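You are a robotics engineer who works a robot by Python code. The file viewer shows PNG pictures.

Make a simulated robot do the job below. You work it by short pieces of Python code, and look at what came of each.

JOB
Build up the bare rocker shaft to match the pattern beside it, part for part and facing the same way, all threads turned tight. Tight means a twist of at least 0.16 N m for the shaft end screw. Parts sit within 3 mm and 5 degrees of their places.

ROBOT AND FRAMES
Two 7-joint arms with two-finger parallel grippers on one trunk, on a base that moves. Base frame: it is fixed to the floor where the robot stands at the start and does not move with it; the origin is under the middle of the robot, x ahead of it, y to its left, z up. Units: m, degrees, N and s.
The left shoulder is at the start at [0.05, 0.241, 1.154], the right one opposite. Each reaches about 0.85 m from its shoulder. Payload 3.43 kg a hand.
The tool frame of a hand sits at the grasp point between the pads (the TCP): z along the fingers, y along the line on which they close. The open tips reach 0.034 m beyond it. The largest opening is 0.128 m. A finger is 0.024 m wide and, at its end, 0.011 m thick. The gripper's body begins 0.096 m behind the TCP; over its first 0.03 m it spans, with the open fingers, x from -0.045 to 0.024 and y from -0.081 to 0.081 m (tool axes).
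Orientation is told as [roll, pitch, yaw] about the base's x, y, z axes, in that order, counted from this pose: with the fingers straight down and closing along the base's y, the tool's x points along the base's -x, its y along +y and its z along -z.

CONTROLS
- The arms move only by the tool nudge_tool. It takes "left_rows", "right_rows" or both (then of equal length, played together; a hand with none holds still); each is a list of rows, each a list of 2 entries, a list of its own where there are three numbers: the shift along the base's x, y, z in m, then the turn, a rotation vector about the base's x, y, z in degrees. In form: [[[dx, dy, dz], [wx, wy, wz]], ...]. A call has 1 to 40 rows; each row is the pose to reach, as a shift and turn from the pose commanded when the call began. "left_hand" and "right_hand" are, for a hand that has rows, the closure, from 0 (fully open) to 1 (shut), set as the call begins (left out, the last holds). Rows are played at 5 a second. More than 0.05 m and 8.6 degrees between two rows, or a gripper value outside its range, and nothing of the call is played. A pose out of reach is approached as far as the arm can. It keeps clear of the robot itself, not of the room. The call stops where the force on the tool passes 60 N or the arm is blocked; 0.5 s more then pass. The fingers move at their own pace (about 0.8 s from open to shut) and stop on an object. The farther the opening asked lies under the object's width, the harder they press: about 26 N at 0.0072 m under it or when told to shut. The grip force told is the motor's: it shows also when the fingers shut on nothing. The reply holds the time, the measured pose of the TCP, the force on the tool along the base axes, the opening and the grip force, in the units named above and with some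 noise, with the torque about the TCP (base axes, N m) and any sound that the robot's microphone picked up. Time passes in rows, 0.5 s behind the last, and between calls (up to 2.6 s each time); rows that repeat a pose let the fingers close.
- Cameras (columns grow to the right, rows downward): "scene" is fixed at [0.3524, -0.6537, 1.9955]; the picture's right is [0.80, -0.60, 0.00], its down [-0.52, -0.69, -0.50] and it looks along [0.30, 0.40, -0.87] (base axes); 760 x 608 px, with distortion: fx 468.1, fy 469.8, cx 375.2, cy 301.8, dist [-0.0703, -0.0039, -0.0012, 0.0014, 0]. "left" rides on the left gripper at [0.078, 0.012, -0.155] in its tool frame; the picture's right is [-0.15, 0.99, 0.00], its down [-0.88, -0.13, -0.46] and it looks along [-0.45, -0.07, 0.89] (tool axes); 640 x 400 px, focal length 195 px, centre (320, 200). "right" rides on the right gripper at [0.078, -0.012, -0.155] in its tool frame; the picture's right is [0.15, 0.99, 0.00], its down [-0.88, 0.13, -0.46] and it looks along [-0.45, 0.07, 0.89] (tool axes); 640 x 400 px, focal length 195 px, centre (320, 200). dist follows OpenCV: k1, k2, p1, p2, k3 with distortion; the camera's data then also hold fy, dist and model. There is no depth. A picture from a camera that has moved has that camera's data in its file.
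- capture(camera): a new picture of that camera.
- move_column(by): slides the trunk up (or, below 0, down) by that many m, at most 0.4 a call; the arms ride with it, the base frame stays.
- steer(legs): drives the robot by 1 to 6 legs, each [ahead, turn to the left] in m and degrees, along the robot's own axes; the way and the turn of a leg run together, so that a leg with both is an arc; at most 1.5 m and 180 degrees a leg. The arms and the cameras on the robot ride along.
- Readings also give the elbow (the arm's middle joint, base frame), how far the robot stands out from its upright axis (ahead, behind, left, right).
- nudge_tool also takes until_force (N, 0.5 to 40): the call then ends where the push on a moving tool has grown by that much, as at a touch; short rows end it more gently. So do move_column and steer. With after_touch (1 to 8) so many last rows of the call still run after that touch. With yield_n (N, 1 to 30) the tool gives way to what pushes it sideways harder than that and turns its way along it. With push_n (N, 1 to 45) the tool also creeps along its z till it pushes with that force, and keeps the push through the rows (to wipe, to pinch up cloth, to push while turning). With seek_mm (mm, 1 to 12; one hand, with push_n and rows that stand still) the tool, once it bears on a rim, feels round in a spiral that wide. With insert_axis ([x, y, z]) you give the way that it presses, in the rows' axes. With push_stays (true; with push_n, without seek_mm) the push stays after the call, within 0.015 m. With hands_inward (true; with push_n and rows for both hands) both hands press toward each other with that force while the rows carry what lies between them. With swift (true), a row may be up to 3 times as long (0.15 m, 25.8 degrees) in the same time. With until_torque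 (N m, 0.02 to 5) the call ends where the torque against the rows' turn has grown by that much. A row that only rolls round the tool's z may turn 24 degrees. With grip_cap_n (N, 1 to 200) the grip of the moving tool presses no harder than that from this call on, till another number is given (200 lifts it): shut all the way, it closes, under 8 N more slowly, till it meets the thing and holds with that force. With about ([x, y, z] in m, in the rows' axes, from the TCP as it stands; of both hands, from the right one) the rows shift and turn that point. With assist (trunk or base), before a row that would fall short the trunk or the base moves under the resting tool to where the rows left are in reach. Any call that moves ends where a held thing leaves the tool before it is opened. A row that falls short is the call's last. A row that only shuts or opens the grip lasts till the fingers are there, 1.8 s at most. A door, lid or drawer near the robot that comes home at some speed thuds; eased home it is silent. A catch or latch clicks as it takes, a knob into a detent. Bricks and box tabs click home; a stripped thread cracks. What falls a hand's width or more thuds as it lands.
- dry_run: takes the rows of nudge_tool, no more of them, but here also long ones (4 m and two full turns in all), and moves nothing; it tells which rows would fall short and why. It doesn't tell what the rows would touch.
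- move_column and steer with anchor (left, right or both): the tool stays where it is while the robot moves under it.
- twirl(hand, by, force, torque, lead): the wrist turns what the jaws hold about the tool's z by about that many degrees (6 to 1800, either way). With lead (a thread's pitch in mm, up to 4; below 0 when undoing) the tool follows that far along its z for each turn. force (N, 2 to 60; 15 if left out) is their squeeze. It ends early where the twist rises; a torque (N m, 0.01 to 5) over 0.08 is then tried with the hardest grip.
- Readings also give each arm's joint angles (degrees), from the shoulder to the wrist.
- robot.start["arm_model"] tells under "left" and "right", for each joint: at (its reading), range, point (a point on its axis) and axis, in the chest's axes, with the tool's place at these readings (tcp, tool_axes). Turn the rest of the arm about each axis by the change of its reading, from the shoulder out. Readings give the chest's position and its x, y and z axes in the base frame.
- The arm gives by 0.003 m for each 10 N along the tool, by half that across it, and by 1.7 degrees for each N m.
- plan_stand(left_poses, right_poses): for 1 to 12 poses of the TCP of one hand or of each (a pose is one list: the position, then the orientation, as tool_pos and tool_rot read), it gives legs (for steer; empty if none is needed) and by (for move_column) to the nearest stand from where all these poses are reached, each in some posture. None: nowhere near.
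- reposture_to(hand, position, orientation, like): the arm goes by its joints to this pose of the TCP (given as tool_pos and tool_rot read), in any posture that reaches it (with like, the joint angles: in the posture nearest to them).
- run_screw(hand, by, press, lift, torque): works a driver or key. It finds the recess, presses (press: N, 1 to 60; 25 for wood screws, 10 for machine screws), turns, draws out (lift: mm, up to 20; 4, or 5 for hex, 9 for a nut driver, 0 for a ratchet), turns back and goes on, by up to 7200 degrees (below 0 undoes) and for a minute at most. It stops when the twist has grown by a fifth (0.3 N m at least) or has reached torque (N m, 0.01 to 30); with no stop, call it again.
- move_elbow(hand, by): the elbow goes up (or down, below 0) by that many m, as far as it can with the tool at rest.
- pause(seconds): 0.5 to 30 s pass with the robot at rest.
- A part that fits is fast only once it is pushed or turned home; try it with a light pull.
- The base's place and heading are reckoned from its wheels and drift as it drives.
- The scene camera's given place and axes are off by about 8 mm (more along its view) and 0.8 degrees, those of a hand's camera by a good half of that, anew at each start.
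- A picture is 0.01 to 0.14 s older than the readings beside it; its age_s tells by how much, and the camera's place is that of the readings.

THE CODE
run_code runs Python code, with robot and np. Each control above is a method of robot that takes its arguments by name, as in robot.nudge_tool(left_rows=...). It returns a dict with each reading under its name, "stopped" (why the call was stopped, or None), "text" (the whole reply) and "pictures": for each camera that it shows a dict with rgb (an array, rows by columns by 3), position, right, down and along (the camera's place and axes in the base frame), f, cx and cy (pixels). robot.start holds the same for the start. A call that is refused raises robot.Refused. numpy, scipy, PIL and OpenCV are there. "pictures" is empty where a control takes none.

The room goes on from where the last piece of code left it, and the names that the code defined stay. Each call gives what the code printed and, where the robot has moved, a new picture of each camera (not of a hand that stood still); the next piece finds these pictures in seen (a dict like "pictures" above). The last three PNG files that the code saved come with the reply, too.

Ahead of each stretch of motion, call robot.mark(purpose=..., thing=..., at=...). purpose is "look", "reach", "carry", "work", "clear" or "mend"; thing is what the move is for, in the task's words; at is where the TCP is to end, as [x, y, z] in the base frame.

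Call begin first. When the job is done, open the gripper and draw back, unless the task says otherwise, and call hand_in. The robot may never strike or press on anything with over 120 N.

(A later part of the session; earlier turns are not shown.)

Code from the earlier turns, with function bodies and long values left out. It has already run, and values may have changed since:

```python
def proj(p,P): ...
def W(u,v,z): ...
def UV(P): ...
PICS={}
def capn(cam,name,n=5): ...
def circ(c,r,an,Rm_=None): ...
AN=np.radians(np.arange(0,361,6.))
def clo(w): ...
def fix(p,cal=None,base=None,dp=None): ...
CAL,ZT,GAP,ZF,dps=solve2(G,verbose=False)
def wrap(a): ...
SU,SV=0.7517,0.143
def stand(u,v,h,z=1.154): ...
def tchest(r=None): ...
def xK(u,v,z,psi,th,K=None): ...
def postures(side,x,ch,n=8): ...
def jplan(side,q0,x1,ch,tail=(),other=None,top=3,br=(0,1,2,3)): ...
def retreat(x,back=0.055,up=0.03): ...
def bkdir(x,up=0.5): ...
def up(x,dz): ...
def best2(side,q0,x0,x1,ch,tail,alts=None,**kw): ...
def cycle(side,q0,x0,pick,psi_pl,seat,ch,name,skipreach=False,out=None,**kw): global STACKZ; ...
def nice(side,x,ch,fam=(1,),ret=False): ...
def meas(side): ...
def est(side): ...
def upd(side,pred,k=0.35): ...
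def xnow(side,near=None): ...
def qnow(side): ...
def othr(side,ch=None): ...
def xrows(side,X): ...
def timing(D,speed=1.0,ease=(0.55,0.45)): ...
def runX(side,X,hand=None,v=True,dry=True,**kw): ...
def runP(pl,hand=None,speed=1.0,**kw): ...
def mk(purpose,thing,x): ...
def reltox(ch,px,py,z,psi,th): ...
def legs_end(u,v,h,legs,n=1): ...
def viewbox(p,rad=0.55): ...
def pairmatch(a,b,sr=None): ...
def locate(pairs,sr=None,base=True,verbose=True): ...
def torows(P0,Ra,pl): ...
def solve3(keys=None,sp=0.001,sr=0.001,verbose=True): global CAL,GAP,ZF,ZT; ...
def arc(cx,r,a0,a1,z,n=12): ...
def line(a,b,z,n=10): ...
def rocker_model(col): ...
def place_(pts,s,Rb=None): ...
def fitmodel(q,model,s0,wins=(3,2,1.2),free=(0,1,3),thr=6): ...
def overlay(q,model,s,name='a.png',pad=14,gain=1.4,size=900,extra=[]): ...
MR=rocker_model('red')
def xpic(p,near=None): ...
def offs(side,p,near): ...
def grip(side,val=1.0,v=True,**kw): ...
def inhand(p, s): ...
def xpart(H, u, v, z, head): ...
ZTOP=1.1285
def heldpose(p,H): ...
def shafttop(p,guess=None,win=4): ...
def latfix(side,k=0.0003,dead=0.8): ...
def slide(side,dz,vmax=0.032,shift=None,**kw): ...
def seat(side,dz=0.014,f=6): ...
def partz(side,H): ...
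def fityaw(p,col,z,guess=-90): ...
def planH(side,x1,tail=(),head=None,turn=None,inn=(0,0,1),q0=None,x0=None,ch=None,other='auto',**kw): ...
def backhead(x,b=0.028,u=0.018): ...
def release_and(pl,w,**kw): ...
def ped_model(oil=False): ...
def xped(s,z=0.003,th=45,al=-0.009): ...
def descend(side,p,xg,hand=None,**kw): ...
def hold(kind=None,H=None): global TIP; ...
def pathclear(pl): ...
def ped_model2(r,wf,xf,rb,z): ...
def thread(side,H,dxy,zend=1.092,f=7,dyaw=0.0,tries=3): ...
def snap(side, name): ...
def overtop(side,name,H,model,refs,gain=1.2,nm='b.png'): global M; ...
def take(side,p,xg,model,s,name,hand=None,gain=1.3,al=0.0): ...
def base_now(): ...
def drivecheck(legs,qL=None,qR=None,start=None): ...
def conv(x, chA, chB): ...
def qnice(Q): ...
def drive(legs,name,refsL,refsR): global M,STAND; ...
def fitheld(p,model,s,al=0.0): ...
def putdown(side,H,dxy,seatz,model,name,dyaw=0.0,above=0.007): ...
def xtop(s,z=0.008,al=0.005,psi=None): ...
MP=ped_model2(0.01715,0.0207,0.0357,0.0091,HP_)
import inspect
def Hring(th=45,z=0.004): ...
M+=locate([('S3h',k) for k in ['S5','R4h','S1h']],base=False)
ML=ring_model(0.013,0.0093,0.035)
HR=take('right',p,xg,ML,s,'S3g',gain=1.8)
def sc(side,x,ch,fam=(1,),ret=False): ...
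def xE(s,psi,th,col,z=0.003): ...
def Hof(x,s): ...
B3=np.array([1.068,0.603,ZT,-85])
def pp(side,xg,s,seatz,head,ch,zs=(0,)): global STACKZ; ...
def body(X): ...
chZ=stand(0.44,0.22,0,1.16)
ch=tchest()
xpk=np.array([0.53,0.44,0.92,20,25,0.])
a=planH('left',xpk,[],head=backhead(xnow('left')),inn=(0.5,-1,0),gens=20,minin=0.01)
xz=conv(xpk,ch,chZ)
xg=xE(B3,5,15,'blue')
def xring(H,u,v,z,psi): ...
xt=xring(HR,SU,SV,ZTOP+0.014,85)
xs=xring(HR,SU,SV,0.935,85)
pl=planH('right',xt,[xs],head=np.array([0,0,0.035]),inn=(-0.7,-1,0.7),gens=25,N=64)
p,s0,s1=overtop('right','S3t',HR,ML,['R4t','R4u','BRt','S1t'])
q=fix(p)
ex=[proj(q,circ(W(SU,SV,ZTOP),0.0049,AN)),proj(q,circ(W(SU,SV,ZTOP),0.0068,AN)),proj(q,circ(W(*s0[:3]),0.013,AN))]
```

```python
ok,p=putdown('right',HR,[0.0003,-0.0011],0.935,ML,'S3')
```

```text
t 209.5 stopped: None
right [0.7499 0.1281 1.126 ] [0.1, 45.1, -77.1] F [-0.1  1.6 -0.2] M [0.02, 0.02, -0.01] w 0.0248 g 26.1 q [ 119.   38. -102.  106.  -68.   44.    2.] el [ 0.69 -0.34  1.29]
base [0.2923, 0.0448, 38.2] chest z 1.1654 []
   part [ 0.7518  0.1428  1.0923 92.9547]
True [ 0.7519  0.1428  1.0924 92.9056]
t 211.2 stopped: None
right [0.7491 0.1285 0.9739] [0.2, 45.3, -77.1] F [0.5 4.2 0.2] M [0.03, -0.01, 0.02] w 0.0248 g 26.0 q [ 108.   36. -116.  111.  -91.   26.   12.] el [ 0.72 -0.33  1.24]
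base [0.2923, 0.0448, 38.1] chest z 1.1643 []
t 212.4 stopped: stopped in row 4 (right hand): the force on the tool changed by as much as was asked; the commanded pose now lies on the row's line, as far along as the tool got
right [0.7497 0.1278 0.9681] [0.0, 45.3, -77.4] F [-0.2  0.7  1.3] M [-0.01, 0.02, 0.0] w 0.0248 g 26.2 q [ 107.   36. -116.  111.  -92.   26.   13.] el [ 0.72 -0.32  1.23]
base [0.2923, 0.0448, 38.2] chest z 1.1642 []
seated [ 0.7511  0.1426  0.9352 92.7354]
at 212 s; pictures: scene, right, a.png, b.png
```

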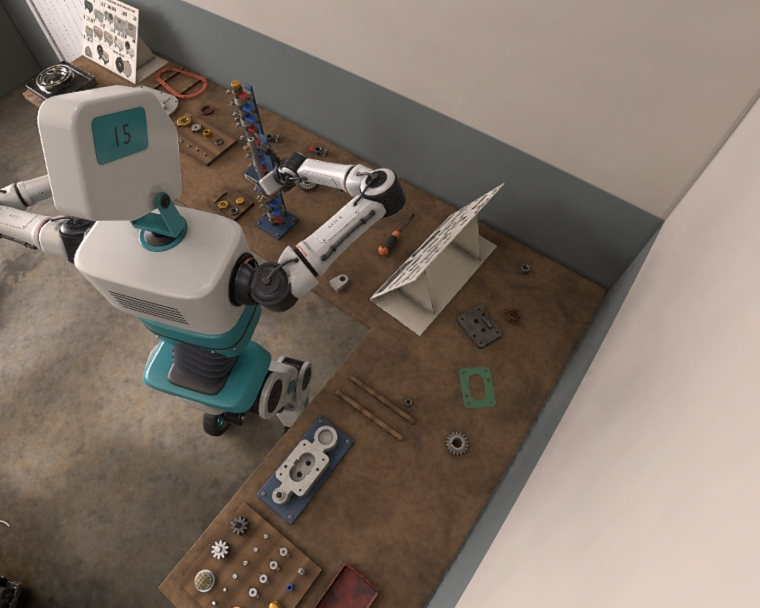

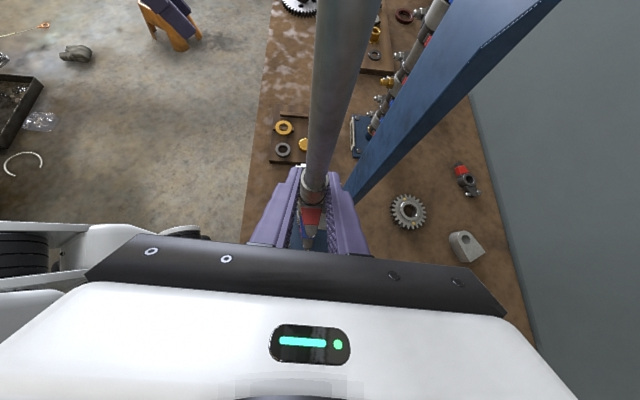

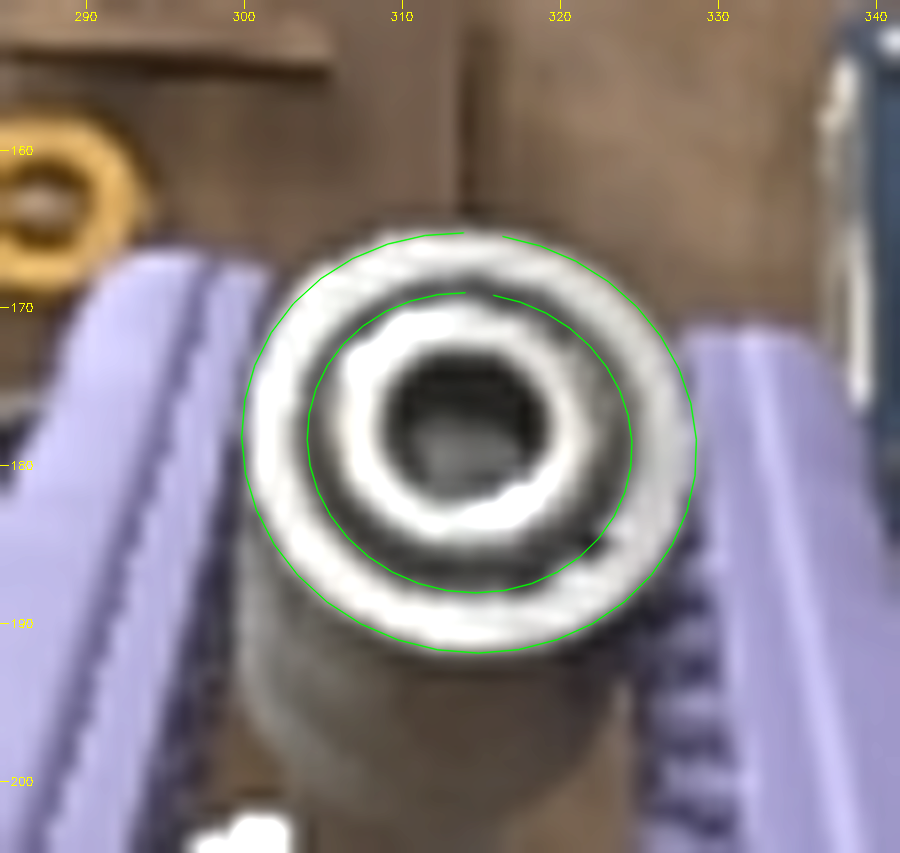

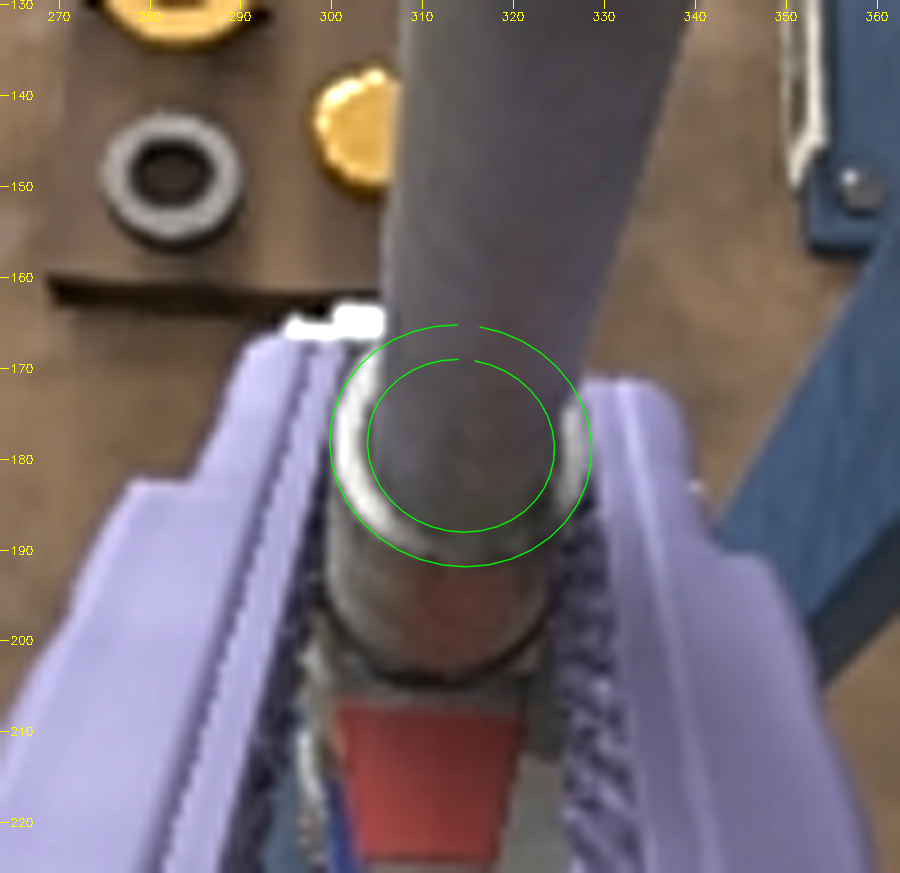

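```python
hold();STACKZ=0.94
sR=np.array([1.066,-0.022,ZT,175.])
s,e,n=fitmodel(fix(PICS['O4f']),MR,sR,wins=(3,2,1.2));print(s,e,n);sR=s
xg=xK(sR[0],sR[1],ZT+0.0035,wrap(sR[3]+180),45)
a=planH('right',up(xg,0.045),[xg],head=backhead(xnow('right')),gens=25,N=64);print(pathclear(a));print(np.round(a['o']['Q'][::3]))
Hq=Hof(xg,sR);hold('rocker',Hq);STACKZ=0.969
c=planH('right',xpart(Hq,SU,SV,ZTOP+0.014,-90),[xpart(Hq,SU,SV,0.969,-90)],head=np.array([0,0,0.035]),inn=(-0.3,-1,0.7),q0=a['qend'],x0=xg,gens=16)
hold()
```

```text
[  1.0639  -0.0249   0.7613 176.1463] 0.21 94
OK  cost 6.6 rows 11 len 0.38 err 0.0000 mg 27 arm 0.091 hand 0.051 tip -0.000 body 0.067 rate 15 [  88.   21. -119.   63. -130.   53.   94.] [  82.   18. -120.   57. -132.   49.   96.]
[ 12  34  43  57  76 100 118 134 139 117  97  78  67]
[[ 112.   43. -117.  117.  -93.   28.   16.]
 [ 114.   44. -119.  116. -102.   32.   33.]
 [ 113.   43. -119.  113. -111.   37.   48.]
 [ 110.   40. -119.  108. -118.   43.   61.]
 [ 106.   36. -119.  101. -123.   47.   72.]
 [ 100.   32. -120.   92. -127.   51.   81.]
 [  94.   27. -120.   79. -129.   52.   88.]
 [  88.   21. -119.   63. -130.   53.   94.]]
OK  cost 8.0 rows 12 len 0.54 err 0.0000 mg 28 arm 0.077 hand 0.053 tip 0.000 body 0.077 rate 11 [114.  36. -88.  98. -64.  58.  -6.] [ 100.   39. -101.  108.  -82.   38.   -4.]
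at 212 s; pictures: none, as the robot has not moved
```

```python
mk('reach','red rocker',xg)
release_and(a,0.033)
p=capn('right','R3h');M+=locate([('R3h',k) for k in ['W1l','W1n','O4f','S5']],base=False)
s,e,n=fitmodel(fix(p),MR,sR,wins=(5,3,2,1.2));print(s,e,n);overlay(fix(p),MR,s)
```

```text
t 216.3 stopped: None
right [ 1.0522 -0.0245  0.8447] [-0.2, 44.9, -165.9] F [-0.5  0.4 -0.5] M [-0.01, 0.03, 0.02] w 0.033 g 0.1 q [  89.   21. -120.   64. -129.   53.   93.] el [ 0.73 -0.24  1.14]
base [0.2923, 0.0448, 38.1] chest z 1.1612 []
  q-pred [ 1.  0. -0.  1.  1. -0. -1.]
{('R3h', 'W1l'): (12, 0.21), ('R3h', 'W1n'): (22, 0.3), ('R3h', 'O4f'): (29, 0.22), ('R3h', 'S5'): (31, 0.49)}
R3h [ 0.1  0.3  0.3  1.   0.4 -2. ]
BASE [ 0.0027  0.0041 -0.6635]
[  1.0651  -0.0246   0.7613 176.0458] 0.12 97
at 216 s; pictures: scene, right, a.png
```

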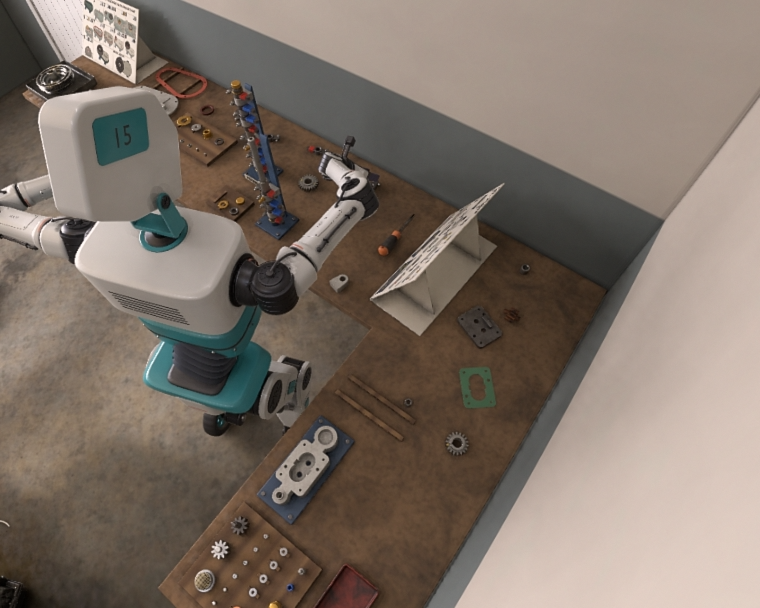

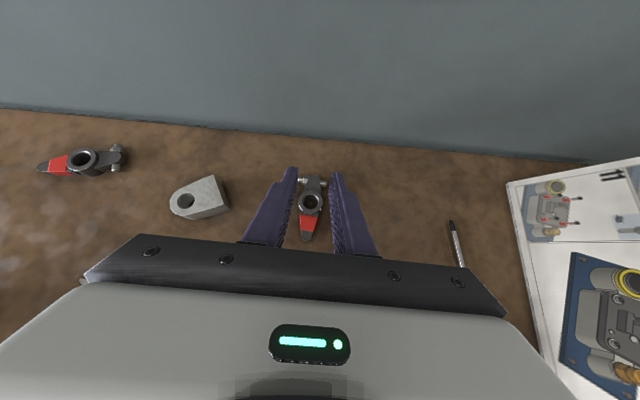

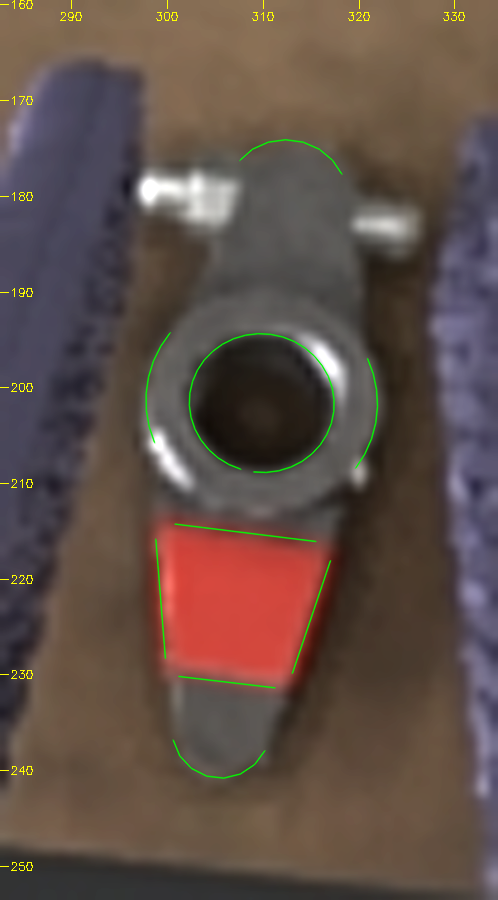

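```python
xg=xK(s[0],s[1],ZT+0.0035,wrap(s[3]+180),45)
HR=take('right',p,xg,MR,s,'R3g',hand=clo(0.046))
hold('rocker',HR);STACKZ=0.969
xt=xpart(HR,SU,SV-0.0003,ZTOP+0.014,-90);xs=xpart(HR,SU,SV,0.969,-90)
pl=planH('right',xt,[xs],head=np.array([0,0,0.035]),inn=(-0.3,-1,0.7),gens=25,N=64);print(pathclear(pl))
```

```text
t 218.7 stopped: None
right [ 1.0506 -0.0237  0.7938] [-0.2, 45.0, -165.9] F [0.  0.8 1. ] M [0.0, -0.01, -0.01] w 0.0297 g 25.8 q [  82.   18. -120.   57. -133.   49.   96.] el [ 0.73 -0.22  1.11]
base [0.2923, 0.0448, 38.2] chest z 1.1612 []
held [  1.064   -0.0248   0.7613 175.1862] 0.35 95 in tool [-0.013   0.0002  0.0326] yaw-psi 178.9
OK  cost 8.0 rows 12 len 0.53 err 0.0000 mg 28 arm 0.077 hand 0.052 tip -0.000 body 0.077 rate 10 [114.  36. -88.  97. -63.  58.  -8.] [  99.   39. -100.  107.  -80.   39.   -6.]
[ 26  67  98 116 135 155 148 131 111  83  56  46  23  14]
at 219 s; pictures: scene, right, a.png
```

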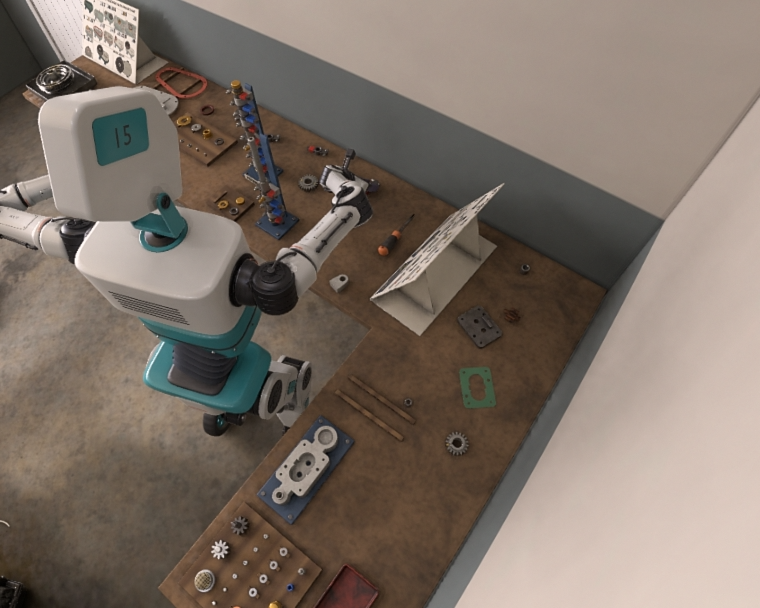

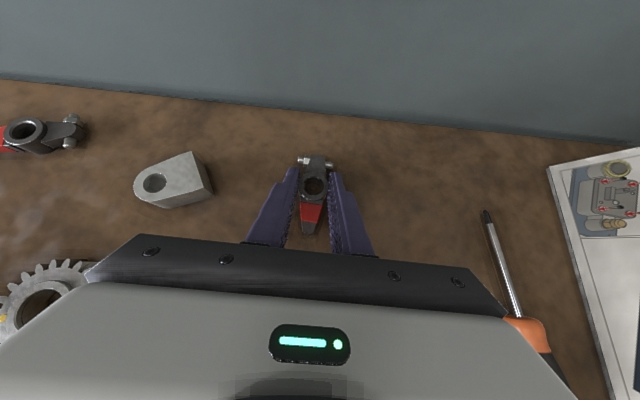

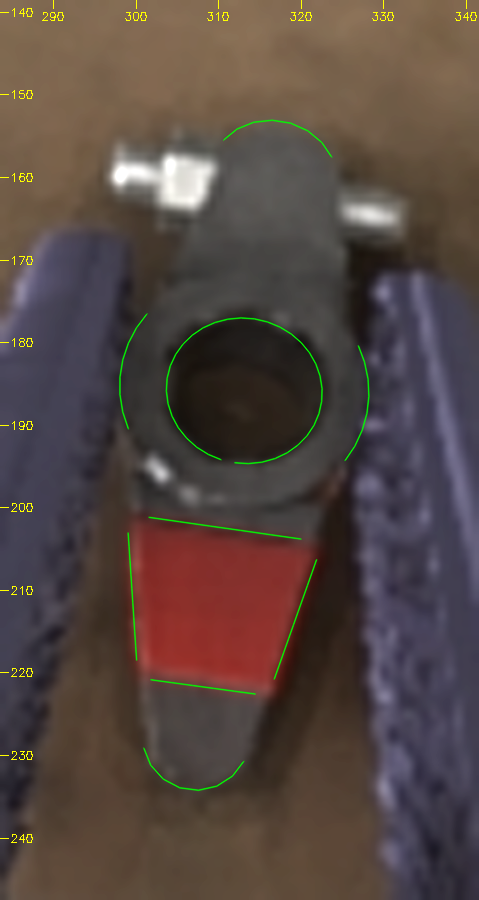

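```python
mk('carry','red rocker',xs)
runP(pl)
p,s0,s1=overtop('right','R3t',HR,MR,['R4t','R4u','BRt','S1t','S3t'])
q=fix(p);ex=[proj(q,circ(W(SU,SV,ZTOP),0.0049,AN)),proj(q,circ(W(SU,SV,ZTOP),0.0068,AN))]
overlay(q,MR[:1],s0,'a.png',extra=ex,gain=1.4,pad=8);print(partz('right',HR))
```

```text
t 221.9 stopped: None
right [0.7504 0.1298 1.1747] [0.3, 45.0, -70.9] F [-0.   0.3 -1.5] M [-0.01, -0.02, 0.0] w 0.0297 g 25.5 q [114.  36. -88.  98. -63.  58.  -8.] el [ 0.71 -0.33  1.27]
base [0.2923, 0.0448, 38.1] chest z 1.1631 []
  q-pred [-0.  0.  0.  1. -1. -0.  0.]
{('R3t', 'R4t'): (52, 0.1), ('R3t', 'R4u'): (57, 0.13), ('R3t', 'BRt'): (56, 0.11), ('R3t', 'S1t'): (56, 0.16), ('R3t', 'S3t'): (85, 0.11)}
R3t [ 0.6 -0.4 -1.8 -0.3 -1.2 -0.6]
BASE [ 0.0027  0.0041 -0.6635]
part [  0.7512   0.1434   1.1417 -89.9831] refit [  0.751    0.1441   1.1417 -88.8451] 0.37 94
[  0.7513   0.1431   1.1427 -89.9977]
at 222 s; pictures: scene, right, b.png, a.png
```

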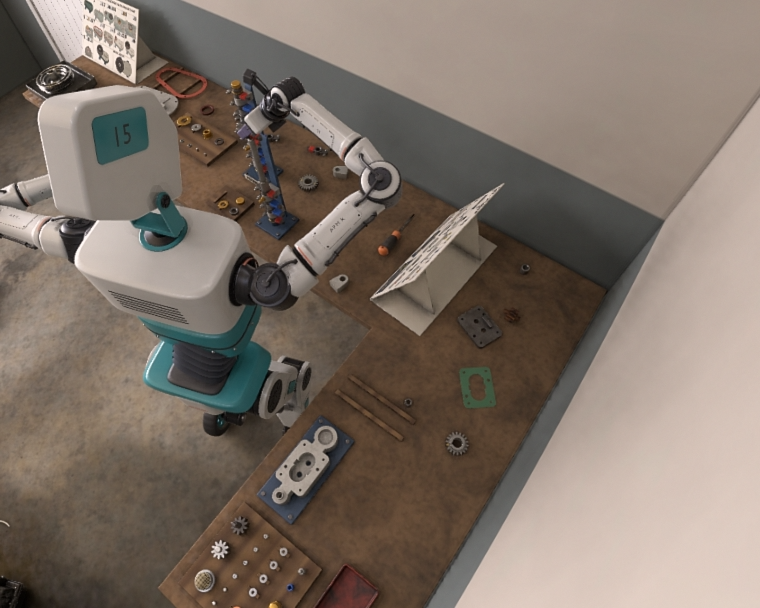

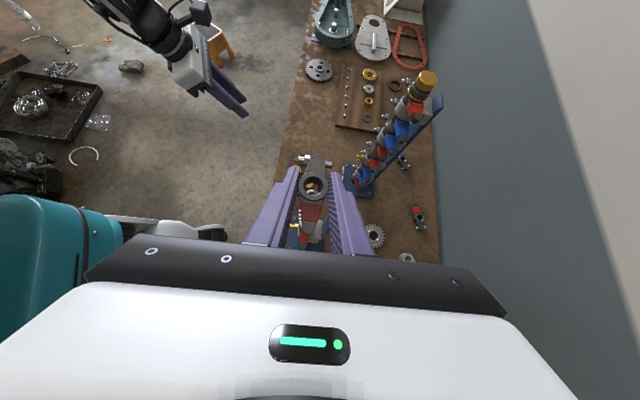

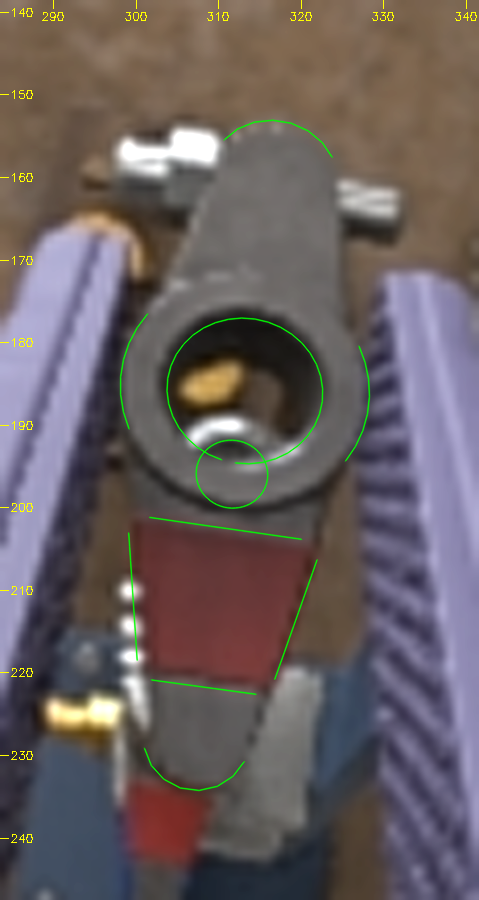

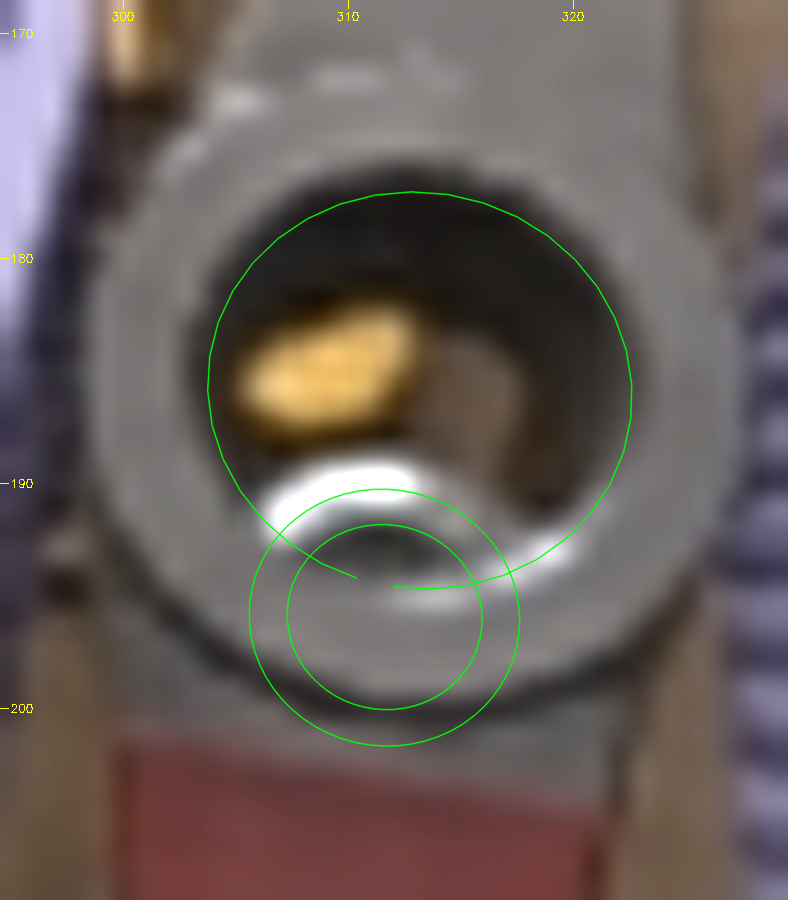

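```python
ok,p=putdown('right',HR,[0.0006,-0.0008],0.969,MR,'R3',dyaw=-0.8)
```

```text
t 224.5 stopped: None
right [0.7514 0.1291 1.1248] [0.2, 45.0, -71.3] F [ 0.3  0.7 -2. ] M [-0.06, 0.01, 0.02] w 0.0297 g 26.3 q [109.  38. -91. 103. -69.  53.  -6.] el [ 0.71 -0.33  1.25]
base [0.2923, 0.0448, 38.2] chest z 1.1631 []
   part [  0.7514   0.1426   1.092  -90.652 ]
True [  0.7514   0.1426   1.092  -90.5223]
t 226.1 stopped: None
right [0.7519 0.128  1.0078] [0.3, 45.1, -71.4] F [ 0.  -0.3 -2.2] M [-0.07, 0.02, -0.01] w 0.0297 g 26.7 q [ 99.  40. -99. 108. -81.  40.  -4.] el [ 0.72 -0.34  1.2 ]
base [0.2923, 0.0448, 38.2] chest z 1.1632 []
t 227.3 stopped: stopped in row 3 (right hand): the force on the tool changed by as much as was asked; the commanded pose now lies on the row's line, as far along as the tool got
right [0.7515 0.1301 1.0037] [0.2, 45.1, -71.4] F [-0.   0.3 -1.2] M [-0.02, 0.02, 0.01] w 0.0297 g 25.7 q [ 99.  40. -99. 108. -82.  39.  -5.] el [ 0.72 -0.33  1.2 ]
base [0.2923, 0.0448, 38.2] chest z 1.1631 []
seated [  0.7513   0.144    0.9711 -90.4593]
at 227 s; pictures: scene, right, a.png, b.png
```

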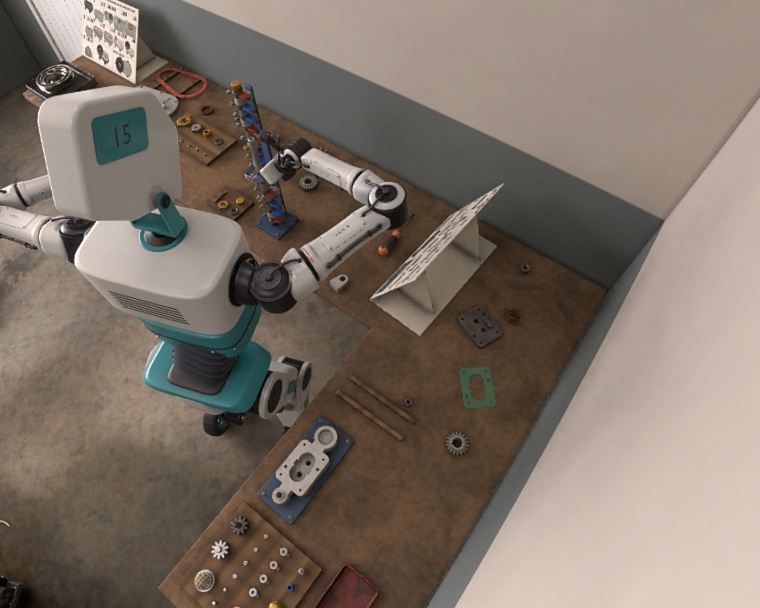

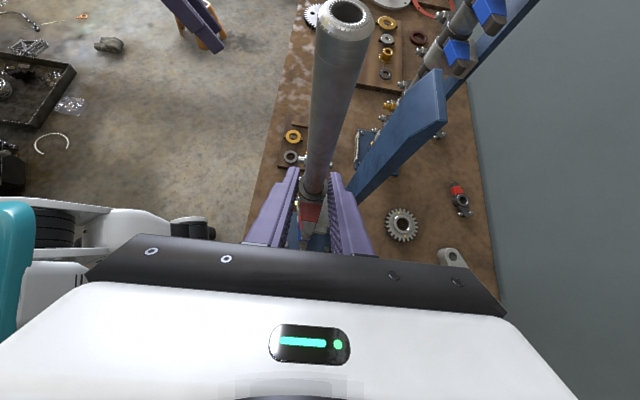

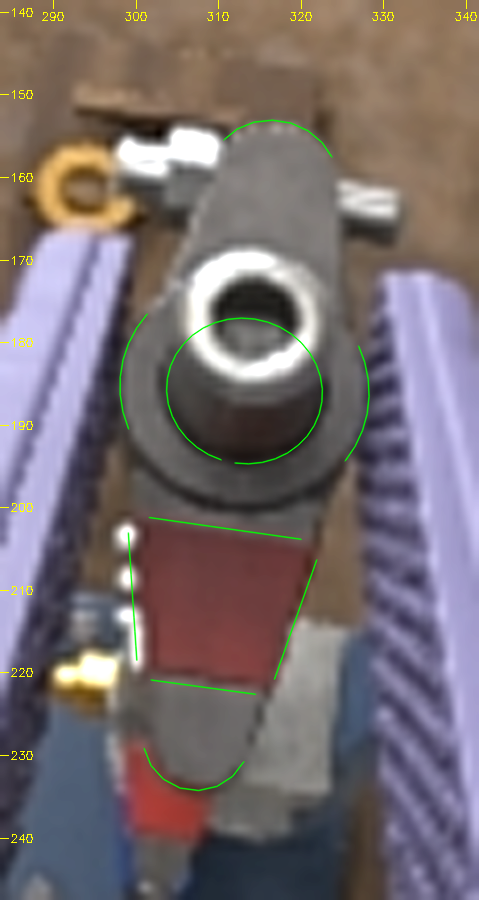

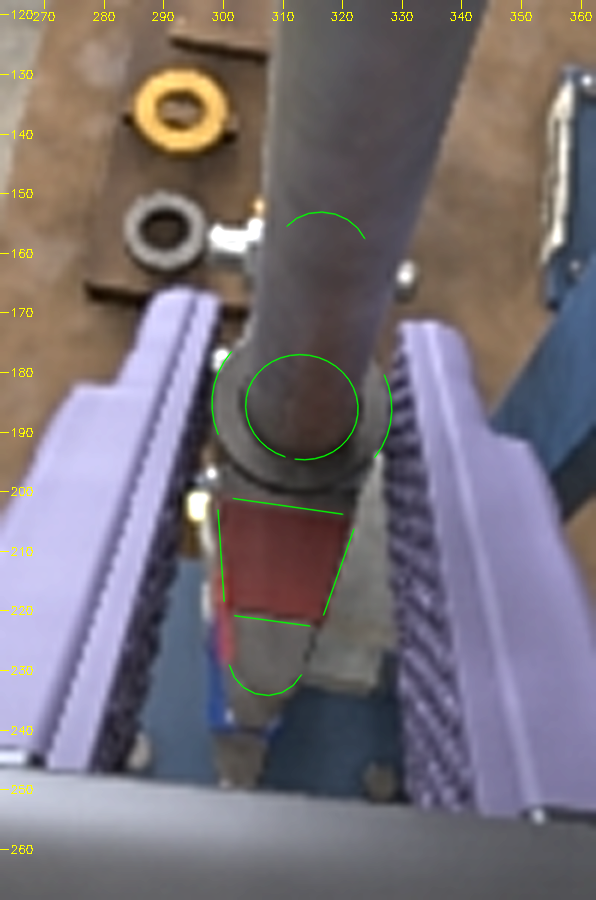

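```python
hold();STACKZ=0.975
sP=np.array([0.709,-0.186,ZT,165.])
for k in('RLt','O7s','RLs'):
    s,e,n=fitmodel(fix(PICS[k]),MP,sP,wins=(3,2,1.2));print(k,s,e,n)
sP=s;R11={}
for th in (45,28):
    hold();STACKZ=0.975;xg=xped(sP,th=th,al=-0.009 if th==45 else -0.005)
    a=planH('right',up(xg,0.05),[xg],head=backhead(xnow('right')),gens=20);R11[th]=a
    Hq=Hof(xg,sP);hold('ped',Hq);STACKZ=0.989
    c=planH('right',xpart(Hq,SU,SV,ZTOP+0.014,0),[xpart(Hq,SU,SV,0.989,0)],head=np.array([0,0,0.035]),inn=(-0.7,-1,0.7),q0=a['qend'],x0=xg,gens=20)
    print()
hold()
```

```text
RLt [  0.6996  -0.1856   0.7613 167.5453] 0.11 76
O7s [  0.708   -0.1857   0.7613 168.4092] 0.53 44
RLs [  0.6992  -0.1847   0.7613 166.5633] 0.15 68
OK  cost 8.3 rows 14 len 0.37 err 0.0000 mg 12 arm 0.049 hand 0.040 tip -0.000 body 0.118 rate 18 [  89.   55. -117.   82.  -48.   89. -129.] [  83.   51. -118.   77.  -49.   85. -134.]
OK  cost 16.1 rows 22 len 0.66 err 0.0000 mg 11 arm 0.051 hand 0.042 tip 0.000 body 0.023 rate 18 [124.  -0. -90.  91. -98. 104. 106.] [ 112.   -3. -103.  101. -109.   96.  122.]
BAD cost 121.8 rows 24 len 0.55 err 0.2858 mg 0 arm 0.065 hand 0.053 tip 0.000 body 0.024 rate 11 [ 118.    4.  -90.  118.  -94.  115. -172.] [ 127.    1. -102.  120.  -95.  102. -172.]

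OK  cost 6.7 rows 12 len 0.36 err 0.0000 mg 22 arm 0.047 hand 0.059 tip -0.000 body 0.120 rate 13 [  91.   64. -111.  104.  -67.   80. -113.] [  85.   61. -113.  100.  -69.   74. -116.]
OK  cost 15.8 rows 21 len 0.53 err 0.0000 mg 21 arm 0.044 hand 0.024 tip -0.000 body 0.028 rate 12 [ 132.    1. -100.   78.  -75.   93.   93.] [ 121.    1. -110.   92.  -86.   79.  108.]
BAD cost 129.2 rows 24 len 0.57 err 0.3049 mg 0 arm 0.081 hand 0.024 tip -0.000 body 0.029 rate 12 [ 113.    6.  -82.  118.  -96.  115. -172.] [ 143.    1. -111.  123.  -88.   75. -172.]
at 227 s; pictures: none, as the robot has not moved
```

```python
hold();STACKZ=0.975;xg=xped(sP)
a=planH('right',up(xg,0.05),[xg],head=backhead(xnow('right')),gens=28,N=64);print(pathclear(a))
assert a['ok']
mk('reach','pedestal',xg)
release_and(a,0.0365)
p=capn('right','P1h');M+=locate([('P1h',k) for k in ['RLt','O7s','S5','W1n']],base=False)
s,e,n=fitmodel(fix(p),MP,sP,wins=(5,3,2,1.2));print(s,e,n);overlay(fix(p),MP,s)
```

```text
OK  cost 8.1 rows 13 len 0.36 err 0.0000 mg 13 arm 0.048 hand 0.040 tip 0.000 body 0.116 rate 19 [  89.   55. -117.   82.  -49.   89. -129.] [  83.   51. -118.   77.  -49.   85. -134.]
[ 10  38  38  53  85 121 155 151 135 121 110 101  95  89  82  71]
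t 231.6 stopped: None
right [ 0.722  -0.1906  0.8444] [-0.2, 45.0, 4.1] F [ 0.  -0.2  0.3] M [0.01, -0.01, -0.03] w 0.0366 g 0.0 q [  88.   55. -115.   83.  -50.   89. -128.] el [ 0.69 -0.41  1.15]
base [0.2923, 0.0448, 38.1] chest z 1.1631 []
  q-pred [-1.  1.  2.  0. -1.  1.  1.]
{('P1h', 'RLt'): (33, 0.17), ('P1h', 'O7s'): (9, 0.7), ('P1h', 'S5'): (12, 0.89)}
P1h [ 0.   0.3 -1.3 -1.3  0.1  2.9]
BASE [ 0.0027  0.0041 -0.6635]
[  0.6995  -0.1864   0.7613 164.4323] 0.19 77
at 232 s; pictures: scene, right, a.png
```

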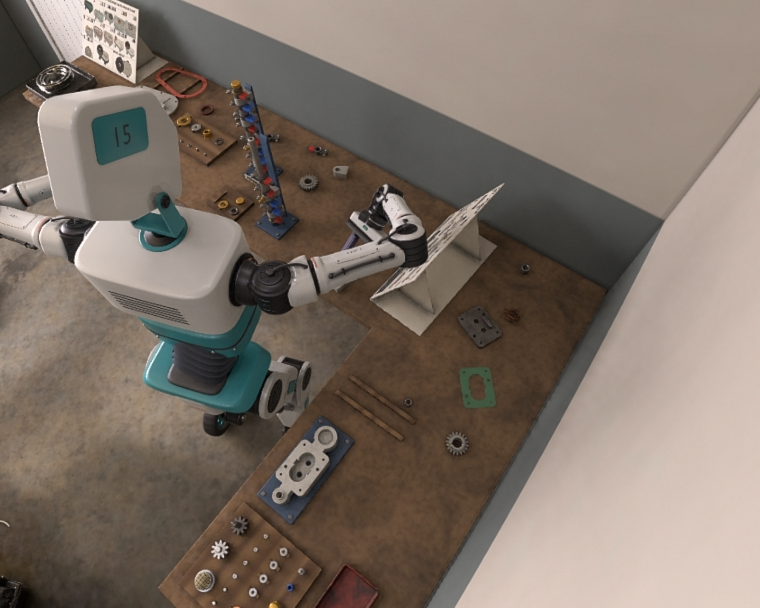

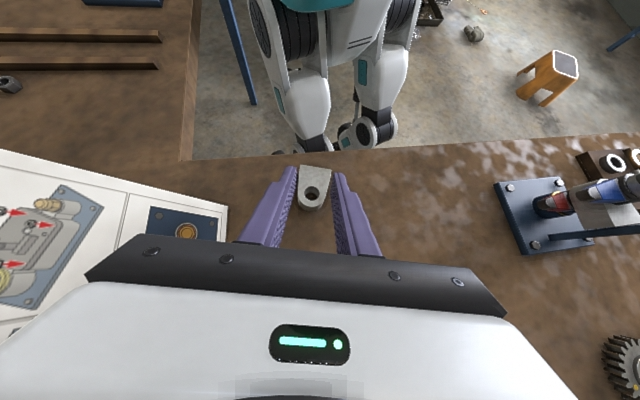

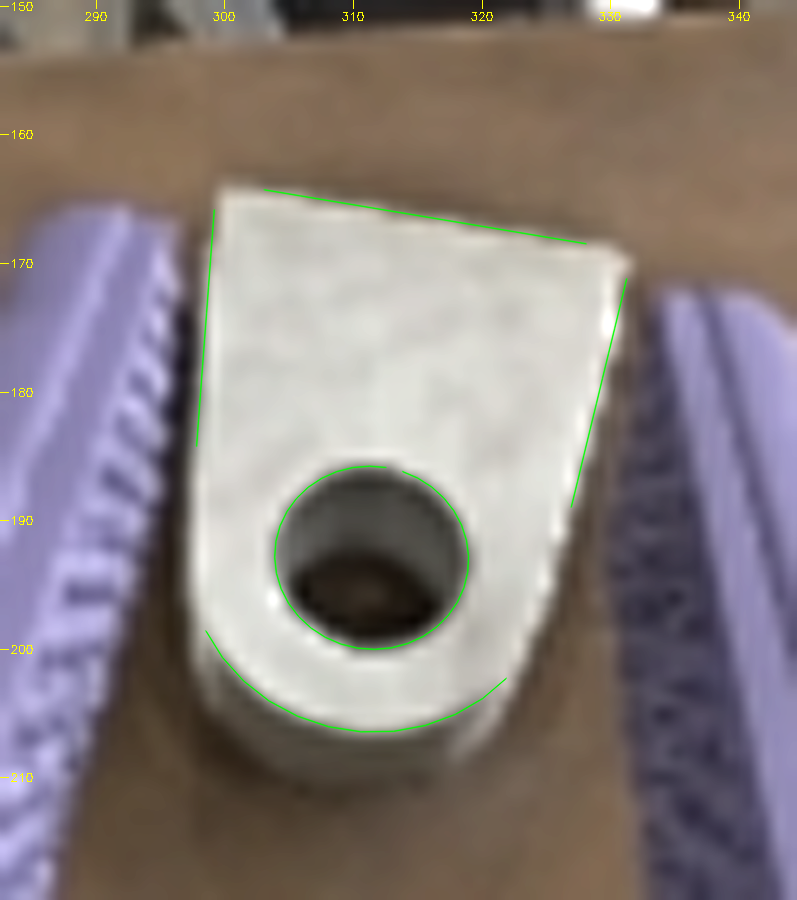

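```python
xg=xped(s)
HR=take('right',p,xg,MP,s,'P1g',hand=clo(0.055),al=0.009)
hold('ped',HR);STACKZ=0.989
xt=xpart(HR,0.7513,0.1433,ZTOP+0.014,0);xs=xpart(HR,0.7513,0.1433,0.989,0)
pl=planH('right',xt,[xs],head=np.array([0,0,0.035]),inn=(-0.7,-1,0.7),gens=30,N=64);print(pathclear(pl));print(np.round(pl['o']['Q'][::3]))
```

```text
t 234.2 stopped: None
right [ 0.7233 -0.1936  0.7982] [-0.1, 44.9, 2.1] F [ 0.3 -1.4  0.3] M [-0.04, -0.03, 0.0] w 0.0325 g 26.3 q [  83.   53. -118.   78.  -48.   84. -133.] el [ 0.69 -0.4   1.13]
base [0.2923, 0.0448, 38.2] chest z 1.163 []
held [  0.7021  -0.1876   0.7613 162.841 ] 0.21 42 in tool [-0.0107 -0.0011  0.0408] yaw-psi -1.5
OK  cost 14.6 rows 21 len 0.61 err 0.0000 mg 11 arm 0.051 hand 0.049 tip -0.000 body 0.026 rate 20 [124.   1. -90.  92. -99. 104. 105.] [ 111.   -1. -103.  102. -110.   96.  121.]
BAD cost 122.9 rows 25 len 0.60 err 0.2835 mg 0 arm 0.082 hand 0.063 tip -0.002 body 0.022 rate 11 [ 128.    1.  -96.  117.  -88.  104. -172.] [ 137.   -2. -107.  120.  -91.   91. -172.]
[ 26  61  82  99 116 133 149 167 179 194 203 193 186 180 176 172 152 123  92  61  40  18  14]
[[  91.   61. -117.   86.  -46.   85. -124.]
 [  98.   78. -114.   97.  -43.   76. -112.]
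 [ 103.   91. -110.  109.  -47.   64.  -93.]
 [ 107.   97. -103.  123.  -64.   51.  -60.]
 [ 111.   88.  -96.  132.  -95.   53.   -6.]
 [ 118.   62.  -91.  130. -108.   75.   41.]
 [ 123.   30.  -89.  115. -104.   93.   78.]
 [ 124.    1.  -90.   92.  -99.  104.  105.]
 [ 111.   -1. -103.  102. -110.   96.  121.]]
at 234 s; pictures: scene, right, a.png
```

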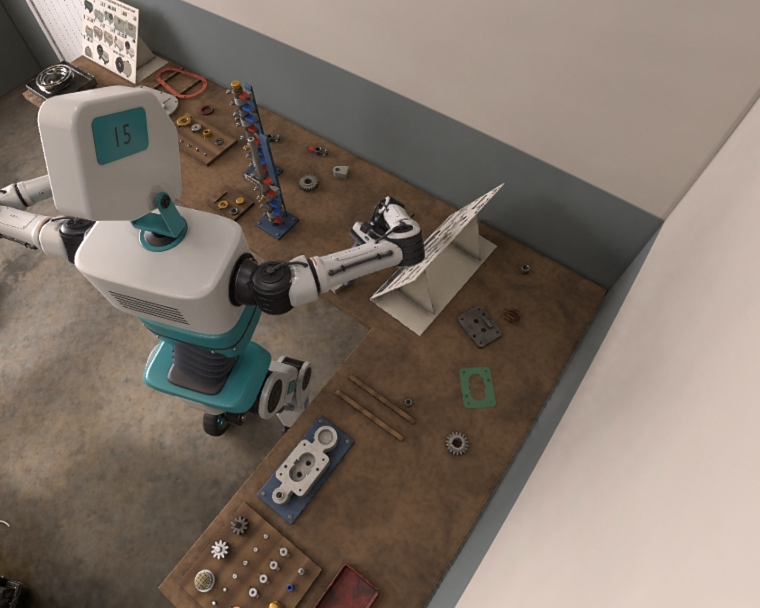

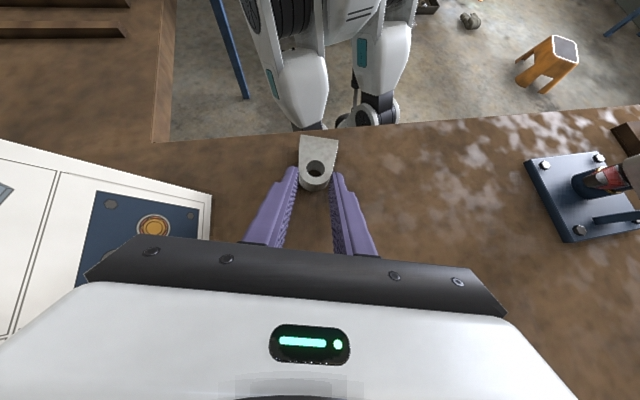

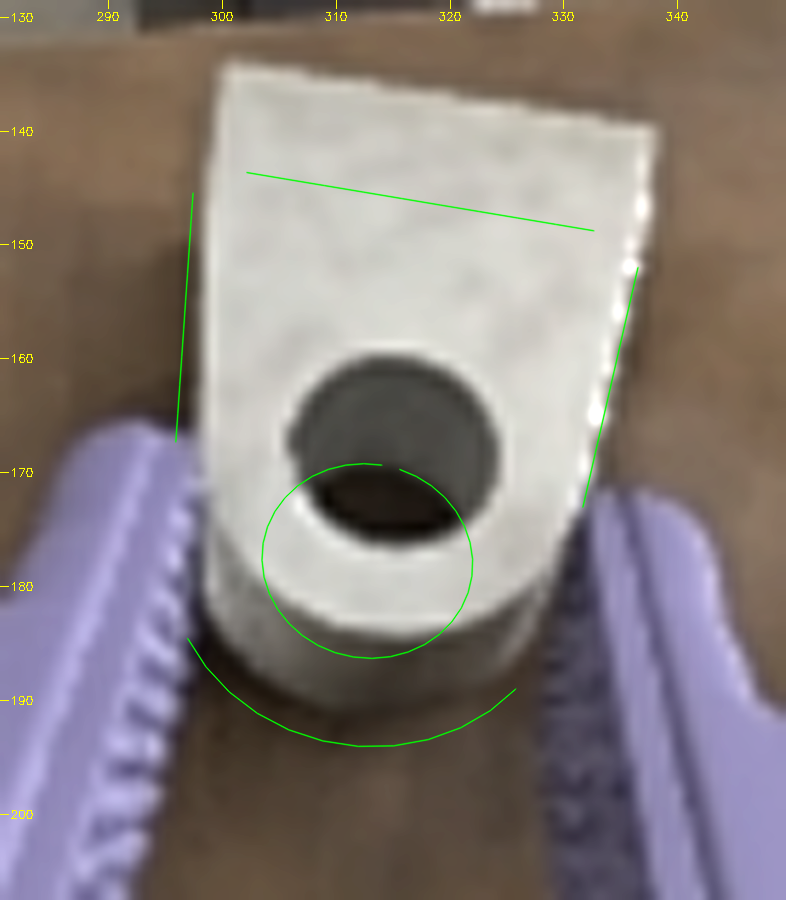

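```python
hold()
p=PICS['P1g'];q=fix(p)
g=np.array([0.7021-0.0105*np.cos(np.radians(16)),-0.1876+0.0105*np.sin(np.radians(16))+0.001,ZT,165])
s1,e,n=fitmodel(q,MP,g,wins=(4,2.5,1.5,1.2));print(s,s1,e,n);overlay(q,MP,s1)
print('in tool',inhand(p,s1)[0]);print(xg,xpic(p),xnow('right'),xped(s1));print(PICS['P1h']['dp'],offs('right',PICS['P1h'],xg[3]))
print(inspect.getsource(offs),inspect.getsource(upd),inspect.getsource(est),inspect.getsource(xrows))
```

```text
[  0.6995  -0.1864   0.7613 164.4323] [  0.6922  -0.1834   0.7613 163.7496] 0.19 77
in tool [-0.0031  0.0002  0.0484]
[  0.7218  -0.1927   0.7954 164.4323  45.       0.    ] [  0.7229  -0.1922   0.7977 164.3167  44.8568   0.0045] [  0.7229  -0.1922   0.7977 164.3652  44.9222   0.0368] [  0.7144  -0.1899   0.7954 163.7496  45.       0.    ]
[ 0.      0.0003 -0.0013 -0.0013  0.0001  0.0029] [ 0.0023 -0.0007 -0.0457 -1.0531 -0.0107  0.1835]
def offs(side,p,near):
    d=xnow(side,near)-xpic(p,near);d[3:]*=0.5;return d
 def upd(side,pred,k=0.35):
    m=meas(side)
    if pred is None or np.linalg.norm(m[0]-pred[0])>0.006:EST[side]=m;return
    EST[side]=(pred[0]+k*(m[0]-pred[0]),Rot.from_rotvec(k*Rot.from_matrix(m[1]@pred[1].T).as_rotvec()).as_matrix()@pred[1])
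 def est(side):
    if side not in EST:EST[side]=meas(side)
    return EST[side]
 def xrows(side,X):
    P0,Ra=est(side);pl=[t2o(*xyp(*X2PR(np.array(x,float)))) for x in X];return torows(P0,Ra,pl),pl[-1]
at 234 s; pictures: a.png
```

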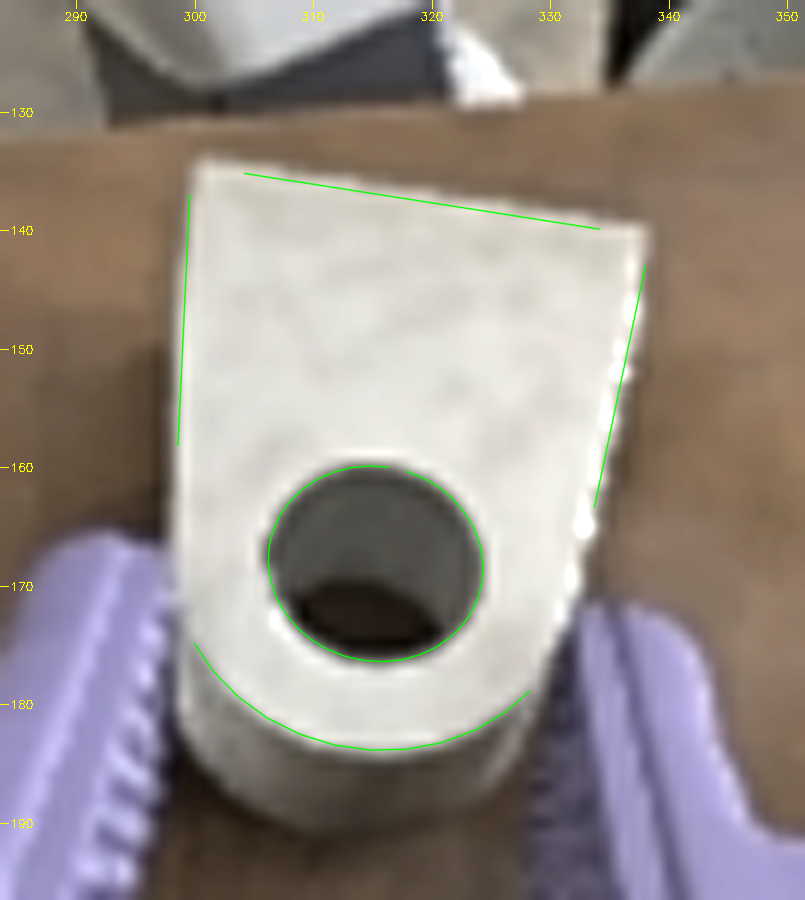

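```python
xg=xped(s1,al=-0.0075);x0=xnow('right',xg[3])
mk('mend','pedestal',xg)
r=runX('right',[x0,x0,x0+(xg-x0)*0.2,x0+(xg-x0)*0.6,x0+(xg-x0)*0.92,xg],hand=clo(0.046))
p=snap('right','P1e');s2,e,n=fitmodel(fix(p),MP,s1,wins=(2.5,1.5,1.2));print(s2,e,n,inhand(p,s2)[0])
if np.linalg.norm(s2[:2]-s1[:2])<0.003:
    grip('right');p=snap('right','P1f');s3,e,n=fitmodel(fix(p),MP,s2,wins=(4,2.5,1.5,1.2));overlay(fix(p),MP,s3)
    HR=inhand(p,s3);print(s3,e,n,HR[0],wrap(s3[3]-xpic(p)[3]))
```

```text
t 236.1 stopped: None
right [ 0.7137 -0.1909  0.7946] [0.0, 44.8, 1.7] F [-0.5 -0.   0.3] M [-0.01, -0.01, 0.0] w 0.0463 g 0.1 q [  83.   54. -118.   80.  -49.   82. -131.] el [ 0.69 -0.41  1.13]
base [0.2923, 0.0448, 38.2] chest z 1.163 []
[  0.6921  -0.1829   0.7613 163.6806] 0.11 78 [-0.0081  0.0007  0.0396]
t 237.1 stopped: None
right [ 0.7137 -0.1909  0.7947] [0.0, 44.8, 1.6] F [-0.2 -0.3  0.2] M [0.02, 0.01, 0.0] w 0.0349 g 25.8 q [  83.   54. -118.   80.  -49.   82. -131.] el [ 0.69 -0.41  1.13]
base [0.2923, 0.0448, 38.2] chest z 1.163 []
[  0.6923  -0.1839   0.7613 163.5012] 0.1 78 [-0.008   0.      0.0393] -0.30294136709824215
at 237 s; pictures: scene, right, a.png
```

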